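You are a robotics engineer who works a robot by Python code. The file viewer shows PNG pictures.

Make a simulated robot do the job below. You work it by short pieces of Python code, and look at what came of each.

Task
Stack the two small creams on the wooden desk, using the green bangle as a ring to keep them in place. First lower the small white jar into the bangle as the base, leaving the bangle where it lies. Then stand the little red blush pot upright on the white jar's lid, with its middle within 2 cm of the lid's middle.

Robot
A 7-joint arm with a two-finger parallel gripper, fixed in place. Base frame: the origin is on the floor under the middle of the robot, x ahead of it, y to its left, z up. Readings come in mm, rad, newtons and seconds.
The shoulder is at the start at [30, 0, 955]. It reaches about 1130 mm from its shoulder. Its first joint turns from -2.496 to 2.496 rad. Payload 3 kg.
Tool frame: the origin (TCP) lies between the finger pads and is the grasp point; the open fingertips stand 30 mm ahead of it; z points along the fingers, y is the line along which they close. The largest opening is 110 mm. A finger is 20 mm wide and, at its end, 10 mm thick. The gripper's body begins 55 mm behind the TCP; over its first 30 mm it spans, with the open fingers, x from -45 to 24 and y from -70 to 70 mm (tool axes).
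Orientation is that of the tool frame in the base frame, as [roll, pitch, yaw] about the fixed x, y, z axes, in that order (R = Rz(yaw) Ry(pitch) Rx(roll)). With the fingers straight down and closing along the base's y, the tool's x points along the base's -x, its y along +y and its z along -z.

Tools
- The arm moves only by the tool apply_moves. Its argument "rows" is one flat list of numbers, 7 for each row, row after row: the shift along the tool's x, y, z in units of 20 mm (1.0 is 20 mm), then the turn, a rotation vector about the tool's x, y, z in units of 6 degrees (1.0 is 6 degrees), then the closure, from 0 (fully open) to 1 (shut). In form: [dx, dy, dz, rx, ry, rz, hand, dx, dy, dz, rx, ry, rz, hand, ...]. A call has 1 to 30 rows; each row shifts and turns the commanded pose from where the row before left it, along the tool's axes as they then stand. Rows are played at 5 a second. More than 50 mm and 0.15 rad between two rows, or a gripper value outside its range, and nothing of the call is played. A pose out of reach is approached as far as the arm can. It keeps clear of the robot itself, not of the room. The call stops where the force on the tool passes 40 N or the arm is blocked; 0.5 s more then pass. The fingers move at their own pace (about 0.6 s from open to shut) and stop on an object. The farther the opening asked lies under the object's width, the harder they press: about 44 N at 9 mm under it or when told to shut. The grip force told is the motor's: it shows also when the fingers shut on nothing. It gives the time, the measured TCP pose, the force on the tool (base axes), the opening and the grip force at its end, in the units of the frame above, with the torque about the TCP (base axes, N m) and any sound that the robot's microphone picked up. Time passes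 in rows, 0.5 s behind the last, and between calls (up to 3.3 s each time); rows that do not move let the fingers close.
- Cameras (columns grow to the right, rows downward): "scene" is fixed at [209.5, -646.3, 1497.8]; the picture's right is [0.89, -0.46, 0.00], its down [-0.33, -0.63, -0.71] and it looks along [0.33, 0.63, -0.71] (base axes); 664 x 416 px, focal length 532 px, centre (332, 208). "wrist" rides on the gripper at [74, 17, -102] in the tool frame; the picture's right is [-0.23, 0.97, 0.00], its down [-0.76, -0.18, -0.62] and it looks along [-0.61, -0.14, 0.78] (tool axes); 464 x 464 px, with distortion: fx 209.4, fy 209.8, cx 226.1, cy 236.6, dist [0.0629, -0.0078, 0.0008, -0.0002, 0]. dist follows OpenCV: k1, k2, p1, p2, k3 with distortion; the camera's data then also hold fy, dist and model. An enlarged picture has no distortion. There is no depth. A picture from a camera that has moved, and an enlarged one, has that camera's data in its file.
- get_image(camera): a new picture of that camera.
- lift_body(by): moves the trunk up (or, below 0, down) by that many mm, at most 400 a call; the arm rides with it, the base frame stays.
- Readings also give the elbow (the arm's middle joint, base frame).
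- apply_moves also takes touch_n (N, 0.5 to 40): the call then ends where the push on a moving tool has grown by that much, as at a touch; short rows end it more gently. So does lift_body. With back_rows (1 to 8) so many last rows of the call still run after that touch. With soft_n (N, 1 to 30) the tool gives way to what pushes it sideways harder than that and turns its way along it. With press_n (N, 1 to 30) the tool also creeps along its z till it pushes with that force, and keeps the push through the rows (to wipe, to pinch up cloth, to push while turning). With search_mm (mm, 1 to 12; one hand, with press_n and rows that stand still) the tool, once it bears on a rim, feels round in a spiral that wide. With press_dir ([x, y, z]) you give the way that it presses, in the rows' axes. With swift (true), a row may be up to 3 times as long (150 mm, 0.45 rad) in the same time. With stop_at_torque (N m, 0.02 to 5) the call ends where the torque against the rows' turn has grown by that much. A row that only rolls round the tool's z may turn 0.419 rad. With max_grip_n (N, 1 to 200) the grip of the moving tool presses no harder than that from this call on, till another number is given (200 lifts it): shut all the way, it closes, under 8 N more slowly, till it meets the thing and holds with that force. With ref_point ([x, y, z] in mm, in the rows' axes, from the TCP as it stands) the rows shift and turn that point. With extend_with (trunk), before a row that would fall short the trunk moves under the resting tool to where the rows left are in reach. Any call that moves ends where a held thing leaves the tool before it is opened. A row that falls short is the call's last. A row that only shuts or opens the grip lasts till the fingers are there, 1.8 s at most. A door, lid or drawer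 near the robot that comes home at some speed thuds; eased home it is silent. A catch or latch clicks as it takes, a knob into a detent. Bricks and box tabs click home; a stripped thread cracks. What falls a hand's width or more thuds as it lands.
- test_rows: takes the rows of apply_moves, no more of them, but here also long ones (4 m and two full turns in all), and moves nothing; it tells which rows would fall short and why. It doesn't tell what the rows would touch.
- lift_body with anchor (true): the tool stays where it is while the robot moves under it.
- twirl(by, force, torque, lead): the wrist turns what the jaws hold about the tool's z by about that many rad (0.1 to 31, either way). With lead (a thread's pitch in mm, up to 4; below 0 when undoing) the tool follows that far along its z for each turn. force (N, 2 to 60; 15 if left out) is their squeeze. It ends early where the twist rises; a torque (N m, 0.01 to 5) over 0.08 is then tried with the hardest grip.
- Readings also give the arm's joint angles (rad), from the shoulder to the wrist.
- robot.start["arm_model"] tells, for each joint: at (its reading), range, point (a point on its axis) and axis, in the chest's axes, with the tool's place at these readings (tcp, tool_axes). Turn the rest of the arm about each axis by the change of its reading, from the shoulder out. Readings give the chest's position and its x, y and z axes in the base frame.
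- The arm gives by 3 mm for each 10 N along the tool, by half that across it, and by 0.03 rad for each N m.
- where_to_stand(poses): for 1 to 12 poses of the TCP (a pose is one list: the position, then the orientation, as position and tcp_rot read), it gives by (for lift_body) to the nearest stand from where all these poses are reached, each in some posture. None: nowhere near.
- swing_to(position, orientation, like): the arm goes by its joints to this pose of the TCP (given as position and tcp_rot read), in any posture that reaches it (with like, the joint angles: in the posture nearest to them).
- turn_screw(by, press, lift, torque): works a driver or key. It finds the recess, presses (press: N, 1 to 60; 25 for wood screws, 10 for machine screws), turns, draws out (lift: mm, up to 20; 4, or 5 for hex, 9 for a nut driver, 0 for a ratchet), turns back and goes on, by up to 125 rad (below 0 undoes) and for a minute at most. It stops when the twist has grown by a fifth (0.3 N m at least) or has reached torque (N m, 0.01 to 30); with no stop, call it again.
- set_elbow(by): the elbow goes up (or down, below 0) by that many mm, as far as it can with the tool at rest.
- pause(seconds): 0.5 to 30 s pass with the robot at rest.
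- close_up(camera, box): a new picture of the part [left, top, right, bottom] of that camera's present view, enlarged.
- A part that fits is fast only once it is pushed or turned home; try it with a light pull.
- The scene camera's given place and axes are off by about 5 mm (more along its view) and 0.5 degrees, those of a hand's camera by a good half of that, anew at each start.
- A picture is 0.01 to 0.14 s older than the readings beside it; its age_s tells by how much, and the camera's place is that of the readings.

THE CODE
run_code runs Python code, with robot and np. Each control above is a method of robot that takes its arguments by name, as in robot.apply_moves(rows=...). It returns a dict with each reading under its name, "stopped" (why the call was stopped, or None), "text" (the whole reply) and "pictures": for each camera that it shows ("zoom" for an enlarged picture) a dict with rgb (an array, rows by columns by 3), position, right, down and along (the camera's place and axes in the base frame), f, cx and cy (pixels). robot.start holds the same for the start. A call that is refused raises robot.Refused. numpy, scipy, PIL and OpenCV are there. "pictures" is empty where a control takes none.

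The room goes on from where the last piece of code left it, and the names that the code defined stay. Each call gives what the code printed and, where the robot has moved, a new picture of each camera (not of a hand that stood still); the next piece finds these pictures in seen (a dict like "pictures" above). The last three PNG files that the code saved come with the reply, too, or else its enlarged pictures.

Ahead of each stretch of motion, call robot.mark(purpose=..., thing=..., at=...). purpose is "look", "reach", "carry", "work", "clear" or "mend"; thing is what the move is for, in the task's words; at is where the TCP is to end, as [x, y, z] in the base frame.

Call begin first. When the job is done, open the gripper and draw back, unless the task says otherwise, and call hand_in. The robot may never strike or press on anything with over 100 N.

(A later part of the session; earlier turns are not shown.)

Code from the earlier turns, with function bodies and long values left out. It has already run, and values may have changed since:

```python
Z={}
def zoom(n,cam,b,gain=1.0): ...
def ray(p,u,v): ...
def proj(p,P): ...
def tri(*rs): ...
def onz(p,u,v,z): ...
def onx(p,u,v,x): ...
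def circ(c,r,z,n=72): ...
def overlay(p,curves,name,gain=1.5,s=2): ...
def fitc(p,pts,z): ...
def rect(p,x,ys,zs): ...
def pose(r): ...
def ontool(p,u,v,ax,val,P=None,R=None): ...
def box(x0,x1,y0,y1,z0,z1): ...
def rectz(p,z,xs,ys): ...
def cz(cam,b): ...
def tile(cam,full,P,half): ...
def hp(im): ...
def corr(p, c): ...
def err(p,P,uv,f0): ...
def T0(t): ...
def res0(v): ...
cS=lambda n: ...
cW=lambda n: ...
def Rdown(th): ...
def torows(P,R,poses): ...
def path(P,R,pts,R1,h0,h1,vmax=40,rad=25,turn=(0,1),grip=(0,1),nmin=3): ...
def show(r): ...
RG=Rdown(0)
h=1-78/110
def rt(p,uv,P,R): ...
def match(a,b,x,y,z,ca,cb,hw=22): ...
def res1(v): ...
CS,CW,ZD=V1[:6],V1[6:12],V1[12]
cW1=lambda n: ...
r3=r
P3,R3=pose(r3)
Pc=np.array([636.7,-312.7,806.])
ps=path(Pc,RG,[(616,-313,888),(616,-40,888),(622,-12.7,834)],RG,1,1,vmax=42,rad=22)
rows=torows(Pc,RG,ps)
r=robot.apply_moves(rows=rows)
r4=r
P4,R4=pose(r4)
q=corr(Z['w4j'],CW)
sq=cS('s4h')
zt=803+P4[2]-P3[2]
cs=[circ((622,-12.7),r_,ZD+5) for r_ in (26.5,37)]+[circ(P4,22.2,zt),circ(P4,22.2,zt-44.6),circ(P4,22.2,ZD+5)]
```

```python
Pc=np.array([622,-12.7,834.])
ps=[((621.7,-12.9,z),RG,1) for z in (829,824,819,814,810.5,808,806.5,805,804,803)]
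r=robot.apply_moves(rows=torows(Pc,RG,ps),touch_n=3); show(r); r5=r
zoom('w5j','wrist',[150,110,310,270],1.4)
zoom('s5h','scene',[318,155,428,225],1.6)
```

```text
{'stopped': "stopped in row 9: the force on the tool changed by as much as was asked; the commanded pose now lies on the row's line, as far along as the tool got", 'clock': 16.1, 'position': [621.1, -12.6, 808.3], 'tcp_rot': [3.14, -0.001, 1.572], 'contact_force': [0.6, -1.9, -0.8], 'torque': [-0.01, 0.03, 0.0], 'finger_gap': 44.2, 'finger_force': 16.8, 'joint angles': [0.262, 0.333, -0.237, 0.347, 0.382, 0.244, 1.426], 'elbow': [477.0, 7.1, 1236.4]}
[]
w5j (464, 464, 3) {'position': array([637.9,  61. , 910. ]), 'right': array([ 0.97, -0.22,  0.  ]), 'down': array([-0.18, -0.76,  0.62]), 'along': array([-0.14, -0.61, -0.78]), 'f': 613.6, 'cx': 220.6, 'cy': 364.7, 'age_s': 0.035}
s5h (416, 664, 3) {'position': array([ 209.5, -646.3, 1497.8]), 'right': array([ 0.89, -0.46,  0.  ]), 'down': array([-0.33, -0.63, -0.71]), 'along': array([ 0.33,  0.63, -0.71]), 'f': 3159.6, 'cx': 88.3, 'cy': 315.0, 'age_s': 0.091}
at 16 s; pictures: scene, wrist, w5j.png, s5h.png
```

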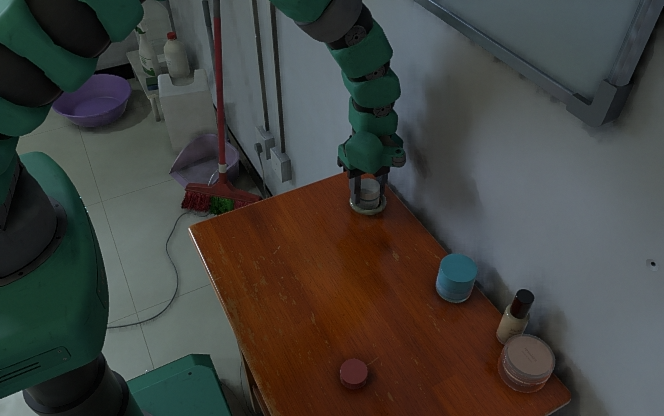

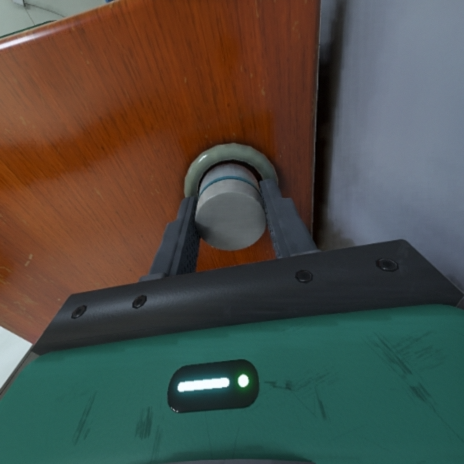

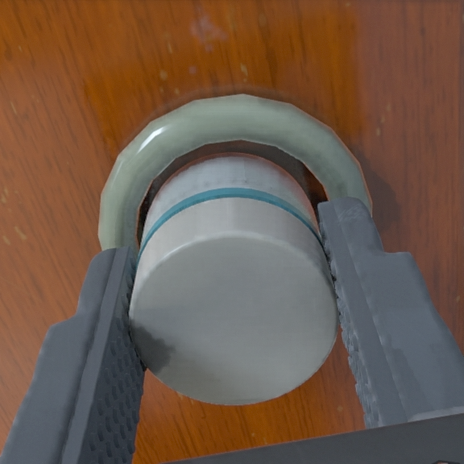

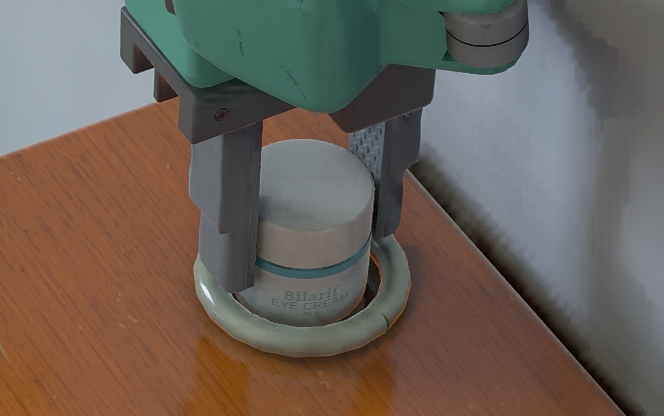

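```python
P5,R5=pose(r5); h2=1-64/110
Pc=np.array([621.7,-12.9,807.])
robot.mark(purpose='clear',thing='small white jar',at=[621.7,-12.9,807])
r=robot.apply_moves(rows=[0,0,0,0,0,0,h2]); show(r)
ps=path(Pc,RG,[(621.7,-12.9,862),(425,-308,850),(417.6,-319.3,820)],RG,h2,h2,vmax=44,rad=25)
rows=torows(Pc,RG,ps); t=robot.test_rows(rows=rows)['text']; print(len(ps),t)
if r['finger_gap']>58 and 'every row' in t:
    robot.mark(purpose='reach',thing='little red blush pot',at=[417.6,-319.3,791])
    r=robot.apply_moves(rows=rows); show(r); r6=r
    W6=robot.get_image(camera='wrist')['pictures']['wrist']
    zoom('w6j','wrist',[150,100,310,260],1.4)
    zoom('s6h','scene',[300,320,420,400],1.6)
    zoom('s6b','scene',[318,155,428,225],1.6)
```

```text
{'stopped': None, 'clock': 16.6, 'position': [620.9, -13.0, 807.8], 'tcp_rot': [3.139, -0.002, 1.574], 'contact_force': [0.0, -0.5, 0.2], 'torque': [-0.02, 0.01, -0.01], 'finger_gap': 63.8, 'finger_force': 0.1, 'joint angles': [0.262, 0.333, -0.237, 0.347, 0.382, 0.244, 1.426], 'elbow': [477.0, 7.1, 1236.4]}
[]
15 every row is in reach
{'stopped': None, 'clock': 19.9, 'position': [417.6, -319.8, 819.5], 'tcp_rot': [3.139, -0.003, 1.574], 'contact_force': [0.1, -0.4, 0.0], 'torque': [0.02, 0.06, -0.02], 'finger_gap': 63.8, 'finger_force': 0.1, 'joint angles': [0.707, 0.272, -0.021, 0.468, 0.073, 0.152, 0.826], 'elbow': [349.7, -258.9, 1279.8]}
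[]
w6j (464, 464, 3) {'position': array([ 434. , -248.3,  923.4]), 'right': array([ 0.97, -0.22,  0.  ]), 'down': array([-0.18, -0.76,  0.62]), 'along': array([-0.14, -0.6 , -0.78]), 'f': 613.3, 'cx': 220.8, 'cy': 392.9, 'age_s': 0.02}
s6h (416, 664, 3) {'position': array([ 209.5, -646.3, 1497.8]), 'right': array([ 0.89, -0.46,  0.  ]), 'down': array([-0.33, -0.63, -0.71]), 'along': array([ 0.33,  0.63, -0.71]), 'f': 2764.7, 'cx': 186.4, 'cy': -582.4, 'age_s': 0.076}
s6b (416, 664, 3) {'position': array([ 209.5, -646.3, 1497.8]), 'right': array([ 0.89, -0.46,  0.  ]), 'down': array([-0.33, -0.63, -0.71]), 'along': array([ 0.33,  0.63, -0.71]), 'f': 3159.6, 'cx': 88.3, 'cy': 315.0, 'age_s': 0.076}
at 20 s; pictures: scene, wrist, w6j.png, s6h.png, s6b.png
```

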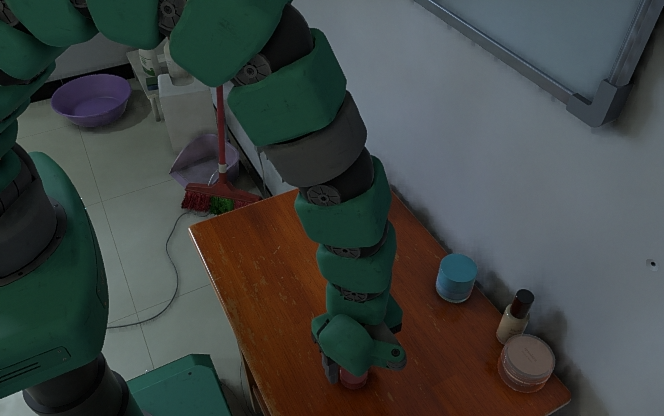

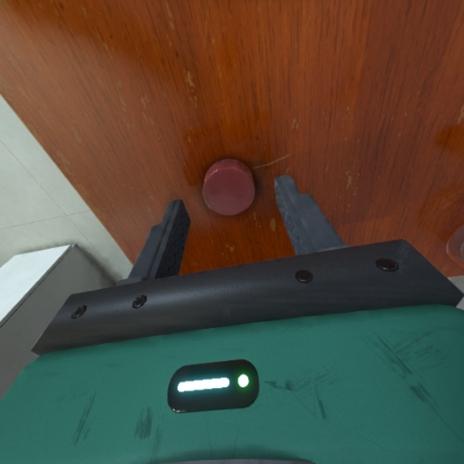

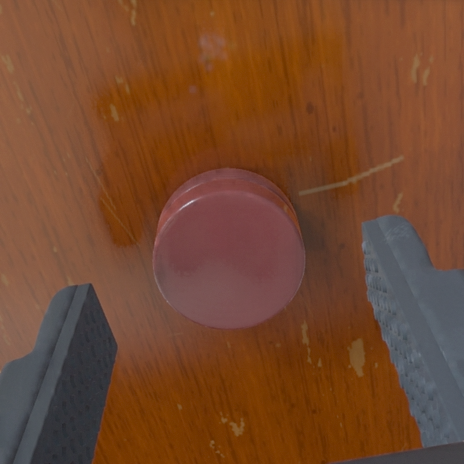

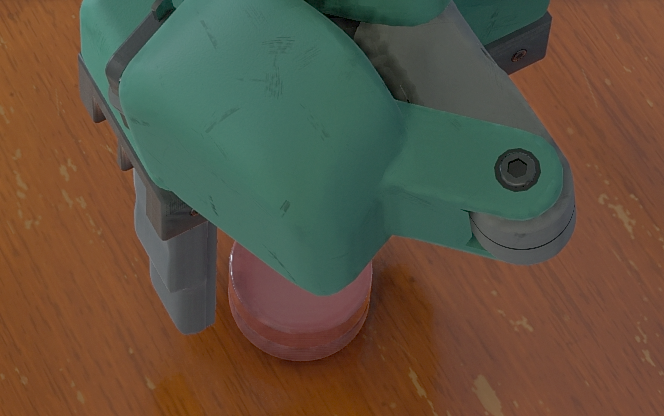

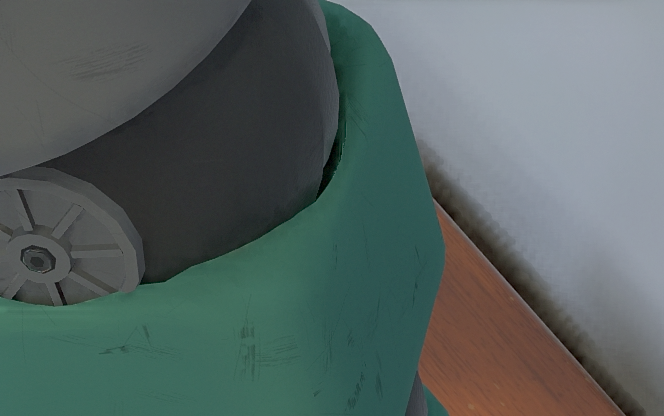

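```python
P6,R6=pose(r6); q=corr(Z['w6j'],CW)
c,rr,e=fitc(q,[(153,260),(165,298),(195,321),(230,329),(270,318),(295,295),(305,258),(288,215),(228,190),(175,210)],776); print(c,rr,e)
tp=np.array([onz(q,*uv,P6[2]-30) for uv in [(91,283),(117,346),(362,222),(368,297)]]); print(tp,tp.mean(0))
if np.linalg.norm(c-tp.mean(0)[:2])<4:
    Pc=np.array([417.6,-319.3,820.])
    r=robot.apply_moves(rows=torows(Pc,RG,path(Pc,RG,[(417.6,-319.8,792.5)],RG,h2,h2,vmax=14)),touch_n=6); show(r)
    if not r['stopped']:
        r=robot.apply_moves(rows=[0,0,0,0,0,0,1],max_grip_n=15); show(r); r7=r
zoom('w7j','wrist',[150,110,310,270],1.4)
zoom('s7h','scene',[300,320,420,400],1.6)
```

```text
[ 417.47 -321.63] 19.89 0.13
[[ 385.08 -311.95  789.5 ]
 [ 385.09 -330.88  789.5 ]
 [ 450.54 -311.65  789.5 ]
 [ 450.22 -331.49  789.5 ]] [ 417.73 -321.49  789.5 ]
{'stopped': None, 'clock': 21.5, 'position': [417.3, -320.9, 792.0], 'tcp_rot': [3.142, -0.002, 1.575], 'contact_force': [0.8, -0.7, 0.3], 'torque': [0.0, -0.02, -0.01], 'finger_gap': 63.8, 'finger_force': 0.1, 'joint angles': [0.707, 0.293, -0.021, 0.466, 0.075, 0.131, 0.824], 'elbow': [359.6, -267.3, 1256.6]}
[]
{'stopped': None, 'clock': 23.9, 'position': [417.6, -321.3, 793.4], 'tcp_rot': [-3.137, -0.002, 1.573], 'contact_force': [0.6, -0.3, -0.5], 'torque': [-0.02, 0.02, 0.0], 'finger_gap': 39.3, 'finger_force': 12.7, 'joint angles': [0.707, 0.293, -0.024, 0.466, 0.077, 0.134, 0.827], 'elbow': [358.6, -267.5, 1253.7]}
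[]
w7j (464, 464, 3) {'position': array([ 434.1, -246.9,  895.2]), 'right': array([ 0.97, -0.22, -0.  ]), 'down': array([-0.17, -0.76,  0.62]), 'along': array([-0.14, -0.61, -0.78]), 'f': 613.6, 'cx': 220.6, 'cy': 364.7, 'age_s': 0.035}
s7h (416, 664, 3) {'position': array([ 209.5, -646.3, 1497.8]), 'right': array([ 0.89, -0.46,  0.  ]), 'down': array([-0.33, -0.63, -0.71]), 'along': array([ 0.33,  0.63, -0.71]), 'f': 2764.7, 'cx': 186.4, 'cy': -582.4, 'age_s': 0.058}
at 24 s; pictures: scene, wrist, w7j.png, s7h.png
```

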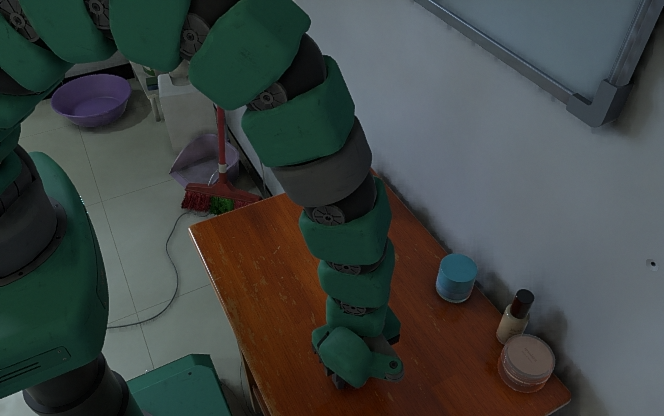

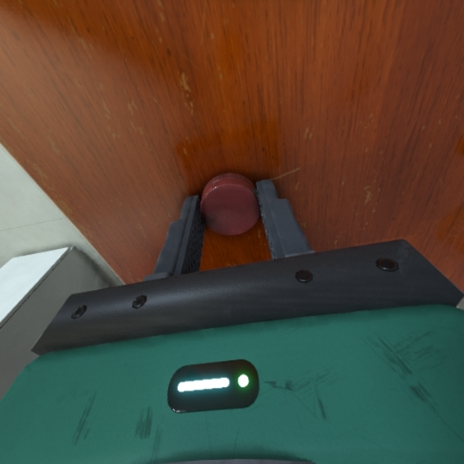

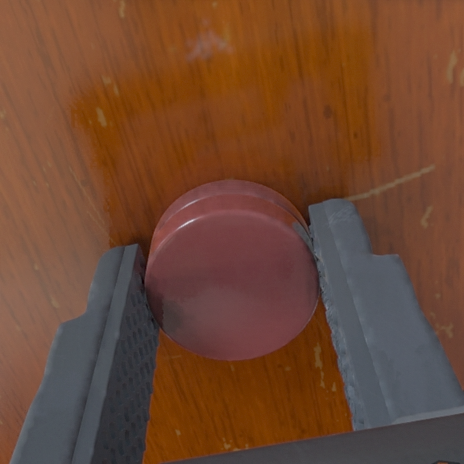

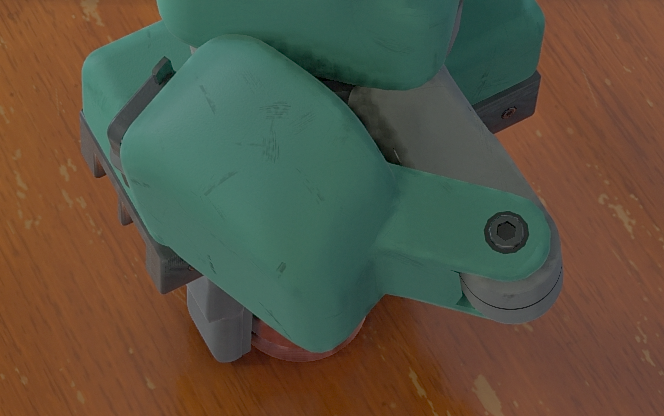

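```python
P7,R7=pose(r7); Pc=np.array([417.6,-319.8,792.5])
ps=path(Pc,RG,[(422,-313,845),(615,-23,882),(621.7,-12.9,853)],RG,1,1,vmax=42,rad=25)
rows=torows(Pc,RG,ps); t=robot.test_rows(rows=rows)['text']; print(len(ps),t)
robot.mark(purpose='carry',thing='little red blush pot',at=[621.7,-12.9,838])
r=robot.apply_moves(rows=rows); show(r); r8=r
zoom('w8j','wrist',[150,110,310,270],1.4)
zoom('s8h','scene',[312,145,432,225],1.6)
```

```text
16 every row is in reach
{'stopped': None, 'clock': 27.6, 'position': [620.1, -13.9, 854.2], 'tcp_rot': [-3.139, -0.002, 1.573], 'contact_force': [-0.1, -0.5, -0.5], 'torque': [0.04, 0.0, 0.02], 'finger_gap': 39.3, 'finger_force': 12.4, 'joint angles': [0.271, 0.304, -0.244, 0.346, 0.403, 0.278, 1.415], 'elbow': [465.2, 10.0, 1272.8]}
[]
w8j (464, 464, 3) {'position': array([638. ,  61. , 956.6]), 'right': array([ 0.97, -0.23, -0.  ]), 'down': array([-0.18, -0.76,  0.62]), 'along': array([-0.14, -0.61, -0.78]), 'f': 613.6, 'cx': 220.6, 'cy': 364.7, 'age_s': 0.02}
s8h (416, 664, 3) {'position': array([ 209.5, -646.3, 1497.8]), 'right': array([ 0.89, -0.46,  0.  ]), 'down': array([-0.33, -0.63, -0.71]), 'along': array([ 0.33,  0.63, -0.71]), 'f': 2764.7, 'cx': 124.0, 'cy': 327.6, 'age_s': 0.043}
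at 28 s; pictures: scene, wrist, w8j.png, s8h.png
```

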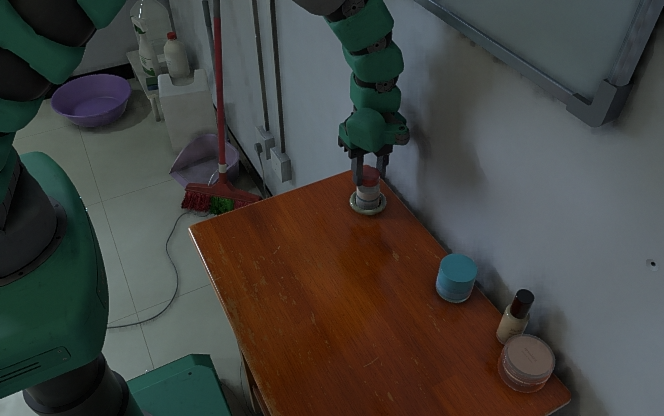

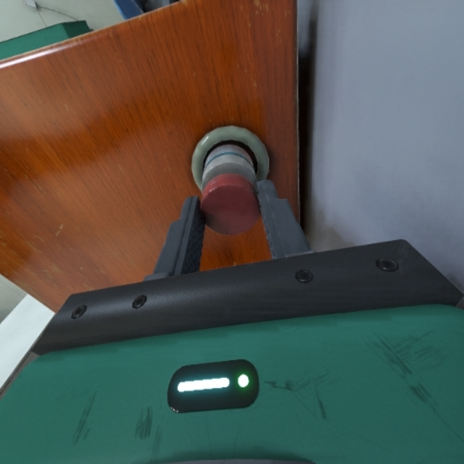

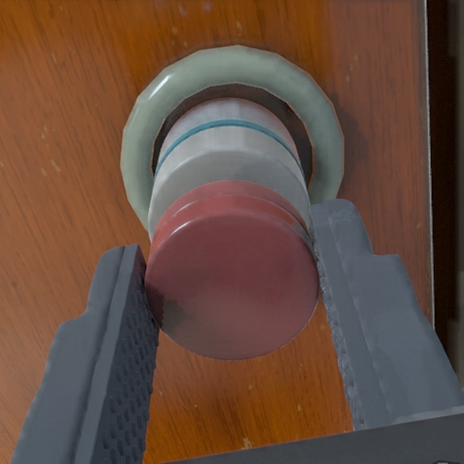

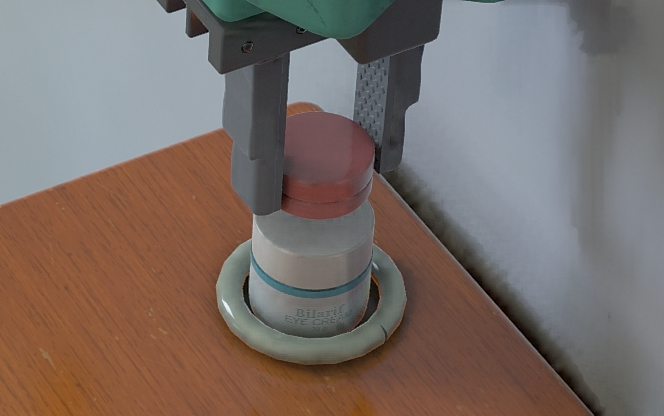

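```python
P8,R8=pose(r8); q=corr(Z['w8j'],CW); sq=cS('s8h'); zt=776+P8[2]-P7[2]
a=fitc(q,[(145,285),(160,328),(195,353),(232,360),(275,350),(305,325),(319,283),(300,235),(230,210),(170,233)],zt)
b=fitc(q,[(148,222),(157,190),(185,162),(230,149),(275,162),(300,190),(310,220)],803)
c=fitc(sq,[(320,111),(375,148),(322,184),(358,122),(362,172),(290,176),(290,117)],zt)
d=fitc(sq,[(375,218),(314,258),(255,225),(360,245),(275,248)],803)
print(a,b,c,d)
off=((b[0]-a[0])+(d[0]-c[0]))/2; print(off)
if np.linalg.norm(off)<4:
    Pc=np.array([621.7,-12.9,853.]); T=Pc[:2]+off
    ps=[((*T,z),RG,1) for z in (849,845,842,839.5,838,837,836,835,834,833)]
    r=robot.apply_moves(rows=torows(Pc,RG,ps),touch_n=3); show(r); r9=r
zoom('w9j','wrist',[150,110,310,270],1.4)
zoom('s9h','scene',[312,145,432,225],1.6)
```

```text
(array([621.33, -12.5 ]), np.float64(19.75), np.float64(0.1)) (array([620.61, -13.81]), np.float64(21.87), np.float64(0.12)) (array([622.44, -13.12]), np.float64(19.52), np.float64(0.18)) (array([621.8 , -12.65]), np.float64(22.34), np.float64(0.15))
[-0.68 -0.42]
{'stopped': "stopped in row 7: the force on the tool changed by as much as was asked; the commanded pose now lies on the row's line, as far along as the tool got", 'clock': 29.5, 'position': [620.5, -13.0, 840.2], 'tcp_rot': [-3.137, -0.002, 1.573], 'contact_force': [-0.3, 0.3, 1.6], 'torque': [0.0, 0.02, -0.02], 'finger_gap': 39.3, 'finger_force': 12.7, 'joint angles': [0.271, 0.312, -0.246, 0.347, 0.401, 0.267, 1.415], 'elbow': [469.6, 9.9, 1260.2]}
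[]
w9j (464, 464, 3) {'position': array([637.5,  60.5, 941.4]), 'right': array([ 0.97, -0.22, -0.  ]), 'down': array([-0.17, -0.76,  0.62]), 'along': array([-0.14, -0.61, -0.78]), 'f': 613.6, 'cx': 220.6, 'cy': 364.7, 'age_s': 0.033}
s9h (416, 664, 3) {'position': array([ 209.5, -646.3, 1497.8]), 'right': array([ 0.89, -0.46,  0.  ]), 'down': array([-0.33, -0.63, -0.71]), 'along': array([ 0.33,  0.63, -0.71]), 'f': 2764.7, 'cx': 124.0, 'cy': 327.6, 'age_s': 0.056}
at 30 s; pictures: scene, wrist, w9j.png, s9h.png
```

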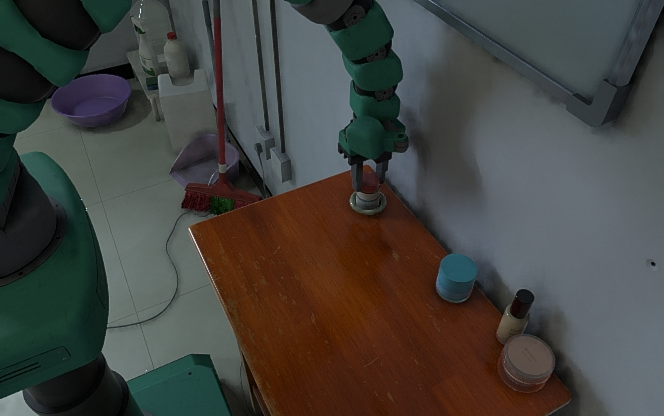

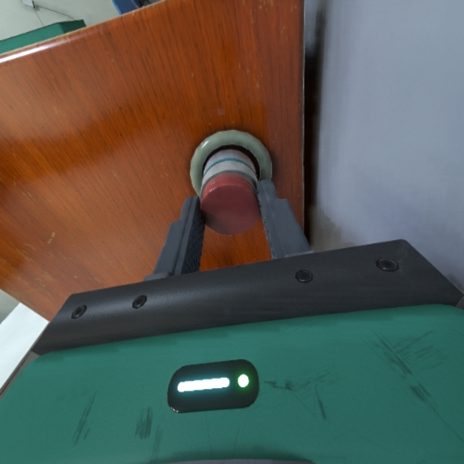

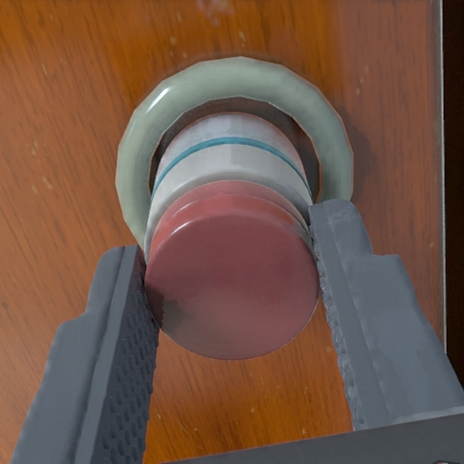

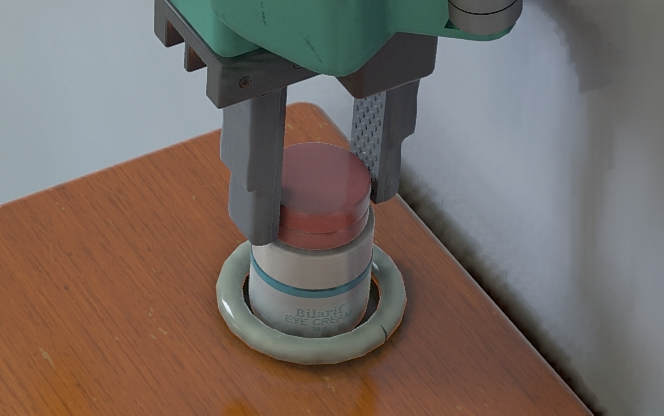

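```python
h3=1-70/110; Pc=np.array([621,-13.3,839.])
robot.mark(purpose='clear',thing='little red blush pot',at=[565,-13,950])
r=robot.apply_moves(rows=[0,0,0,0,0,0,h3]); show(r)
if r['finger_gap']>60:
    r=robot.apply_moves(rows=torows(Pc,RG,path(Pc,RG,[(621,-13.3,890),(565,-13,950)],RG,h3,0,vmax=35,grip=(0.65,1)))); show(r)
zoom('wEnd','wrist',[200,80,330,210],1.4)
zoom('sEnd','scene',[312,145,432,225],1.6)
zoom('sjarEnd','scene',[420,240,570,400])
```

```text
{'stopped': None, 'clock': 30.4, 'position': [620.0, -13.2, 840.3], 'tcp_rot': [3.14, 0.001, 1.576], 'contact_force': [-0.7, 0.3, 0.3], 'torque': [0.02, 0.02, -0.02], 'finger_gap': 69.6, 'finger_force': 0.0, 'joint angles': [0.269, 0.311, -0.244, 0.349, 0.403, 0.265, 1.414], 'elbow': [472.6, 9.6, 1262.3]}
[]
{'stopped': None, 'clock': 32.1, 'position': [564.1, -13.9, 948.6], 'tcp_rot': [3.141, -0.003, 1.573], 'contact_force': [0.1, -0.2, 0.2], 'torque': [0.02, 0.05, 0.01], 'finger_gap': 109.5, 'finger_force': 0.1, 'joint angles': [0.199, 0.206, -0.201, 0.41, 0.429, 0.295, 1.33], 'elbow': [401.8, 23.4, 1363.5]}
[]
wEnd (464, 464, 3) {'position': array([ 580.9,   58.5, 1051.9]), 'right': array([ 0.97, -0.23, -0.  ]), 'down': array([-0.18, -0.76,  0.62]), 'along': array([-0.14, -0.6 , -0.78]), 'f': 756.5, 'cx': 94.2, 'cy': 553.5, 'age_s': 0.044}
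sEnd (416, 664, 3) {'position': array([ 209.5, -646.3, 1497.8]), 'right': array([ 0.89, -0.46,  0.  ]), 'down': array([-0.33, -0.63, -0.71]), 'along': array([ 0.33,  0.63, -0.71]), 'f': 2764.7, 'cx': 124.0, 'cy': 327.6, 'age_s': 0.067}
sjarEnd (416, 664, 3) {'position': array([ 209.5, -646.3, 1497.8]), 'right': array([ 0.89, -0.46,  0.  ]), 'down': array([-0.33, -0.63, -0.71]), 'along': array([ 0.33,  0.63, -0.71]), 'f': 1382.3, 'cx': -91.8, 'cy': -83.2, 'age_s': 0.067}
at 32 s; pictures: scene, wrist, wEnd.png, sEnd.png, sjarEnd.png
```

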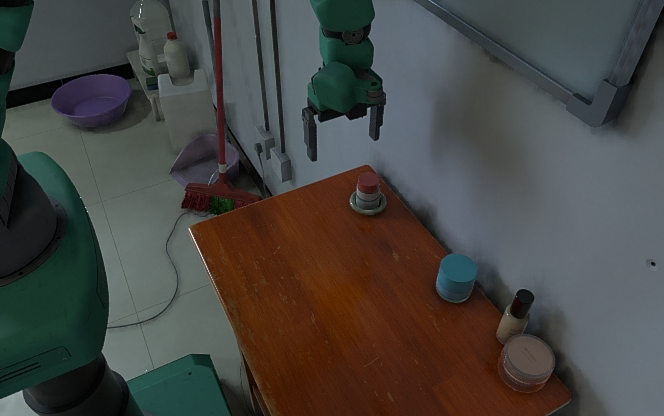

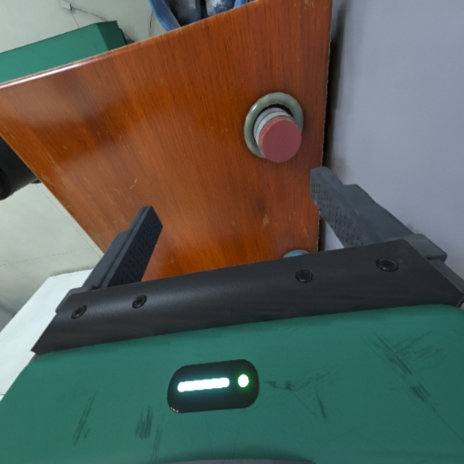

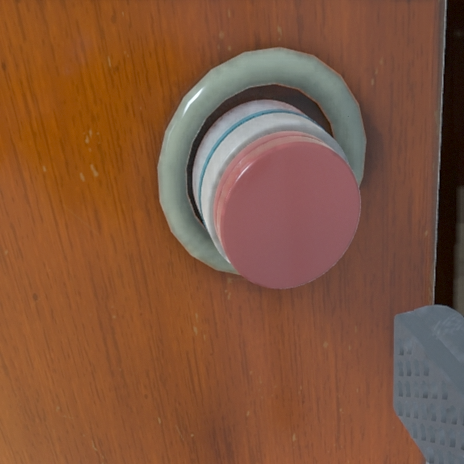

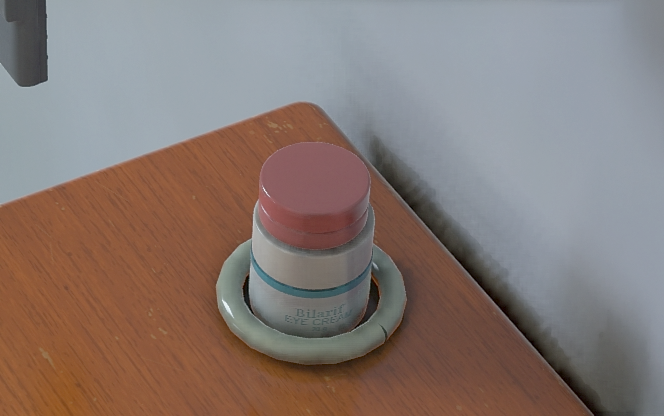

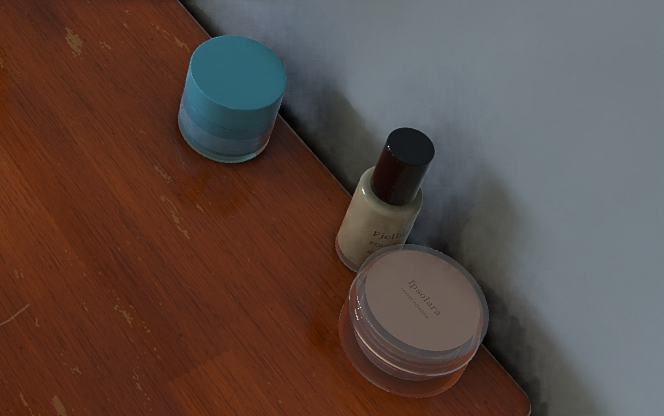

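```python
sq=cS('sEnd')
print('pot',tri(ray(sq,315,178),ray(corr(Z['wEnd'],CW),291,215)))
print('lid',fitc(sq,[(375,218),(314,258),(253,218),(360,245),(275,248)],803.5))
print('bangle mark now/start',onz(sq,383,329,ZD+8),onz(cS('bangle'),413,266,ZD+8))
```

```text
pot (array([620.5, -12.8, 822.2]), [0.6, 0.6])
lid (array([621.48, -13.07]), np.float64(22.36), np.float64(0.13))
bangle mark now/start [635.09 -44.3  766.36] [634.75 -44.4  766.36]
at 32 s; pictures: none, as the robot has not moved
```

Request:
hand_in()

```text
Handed in.
```

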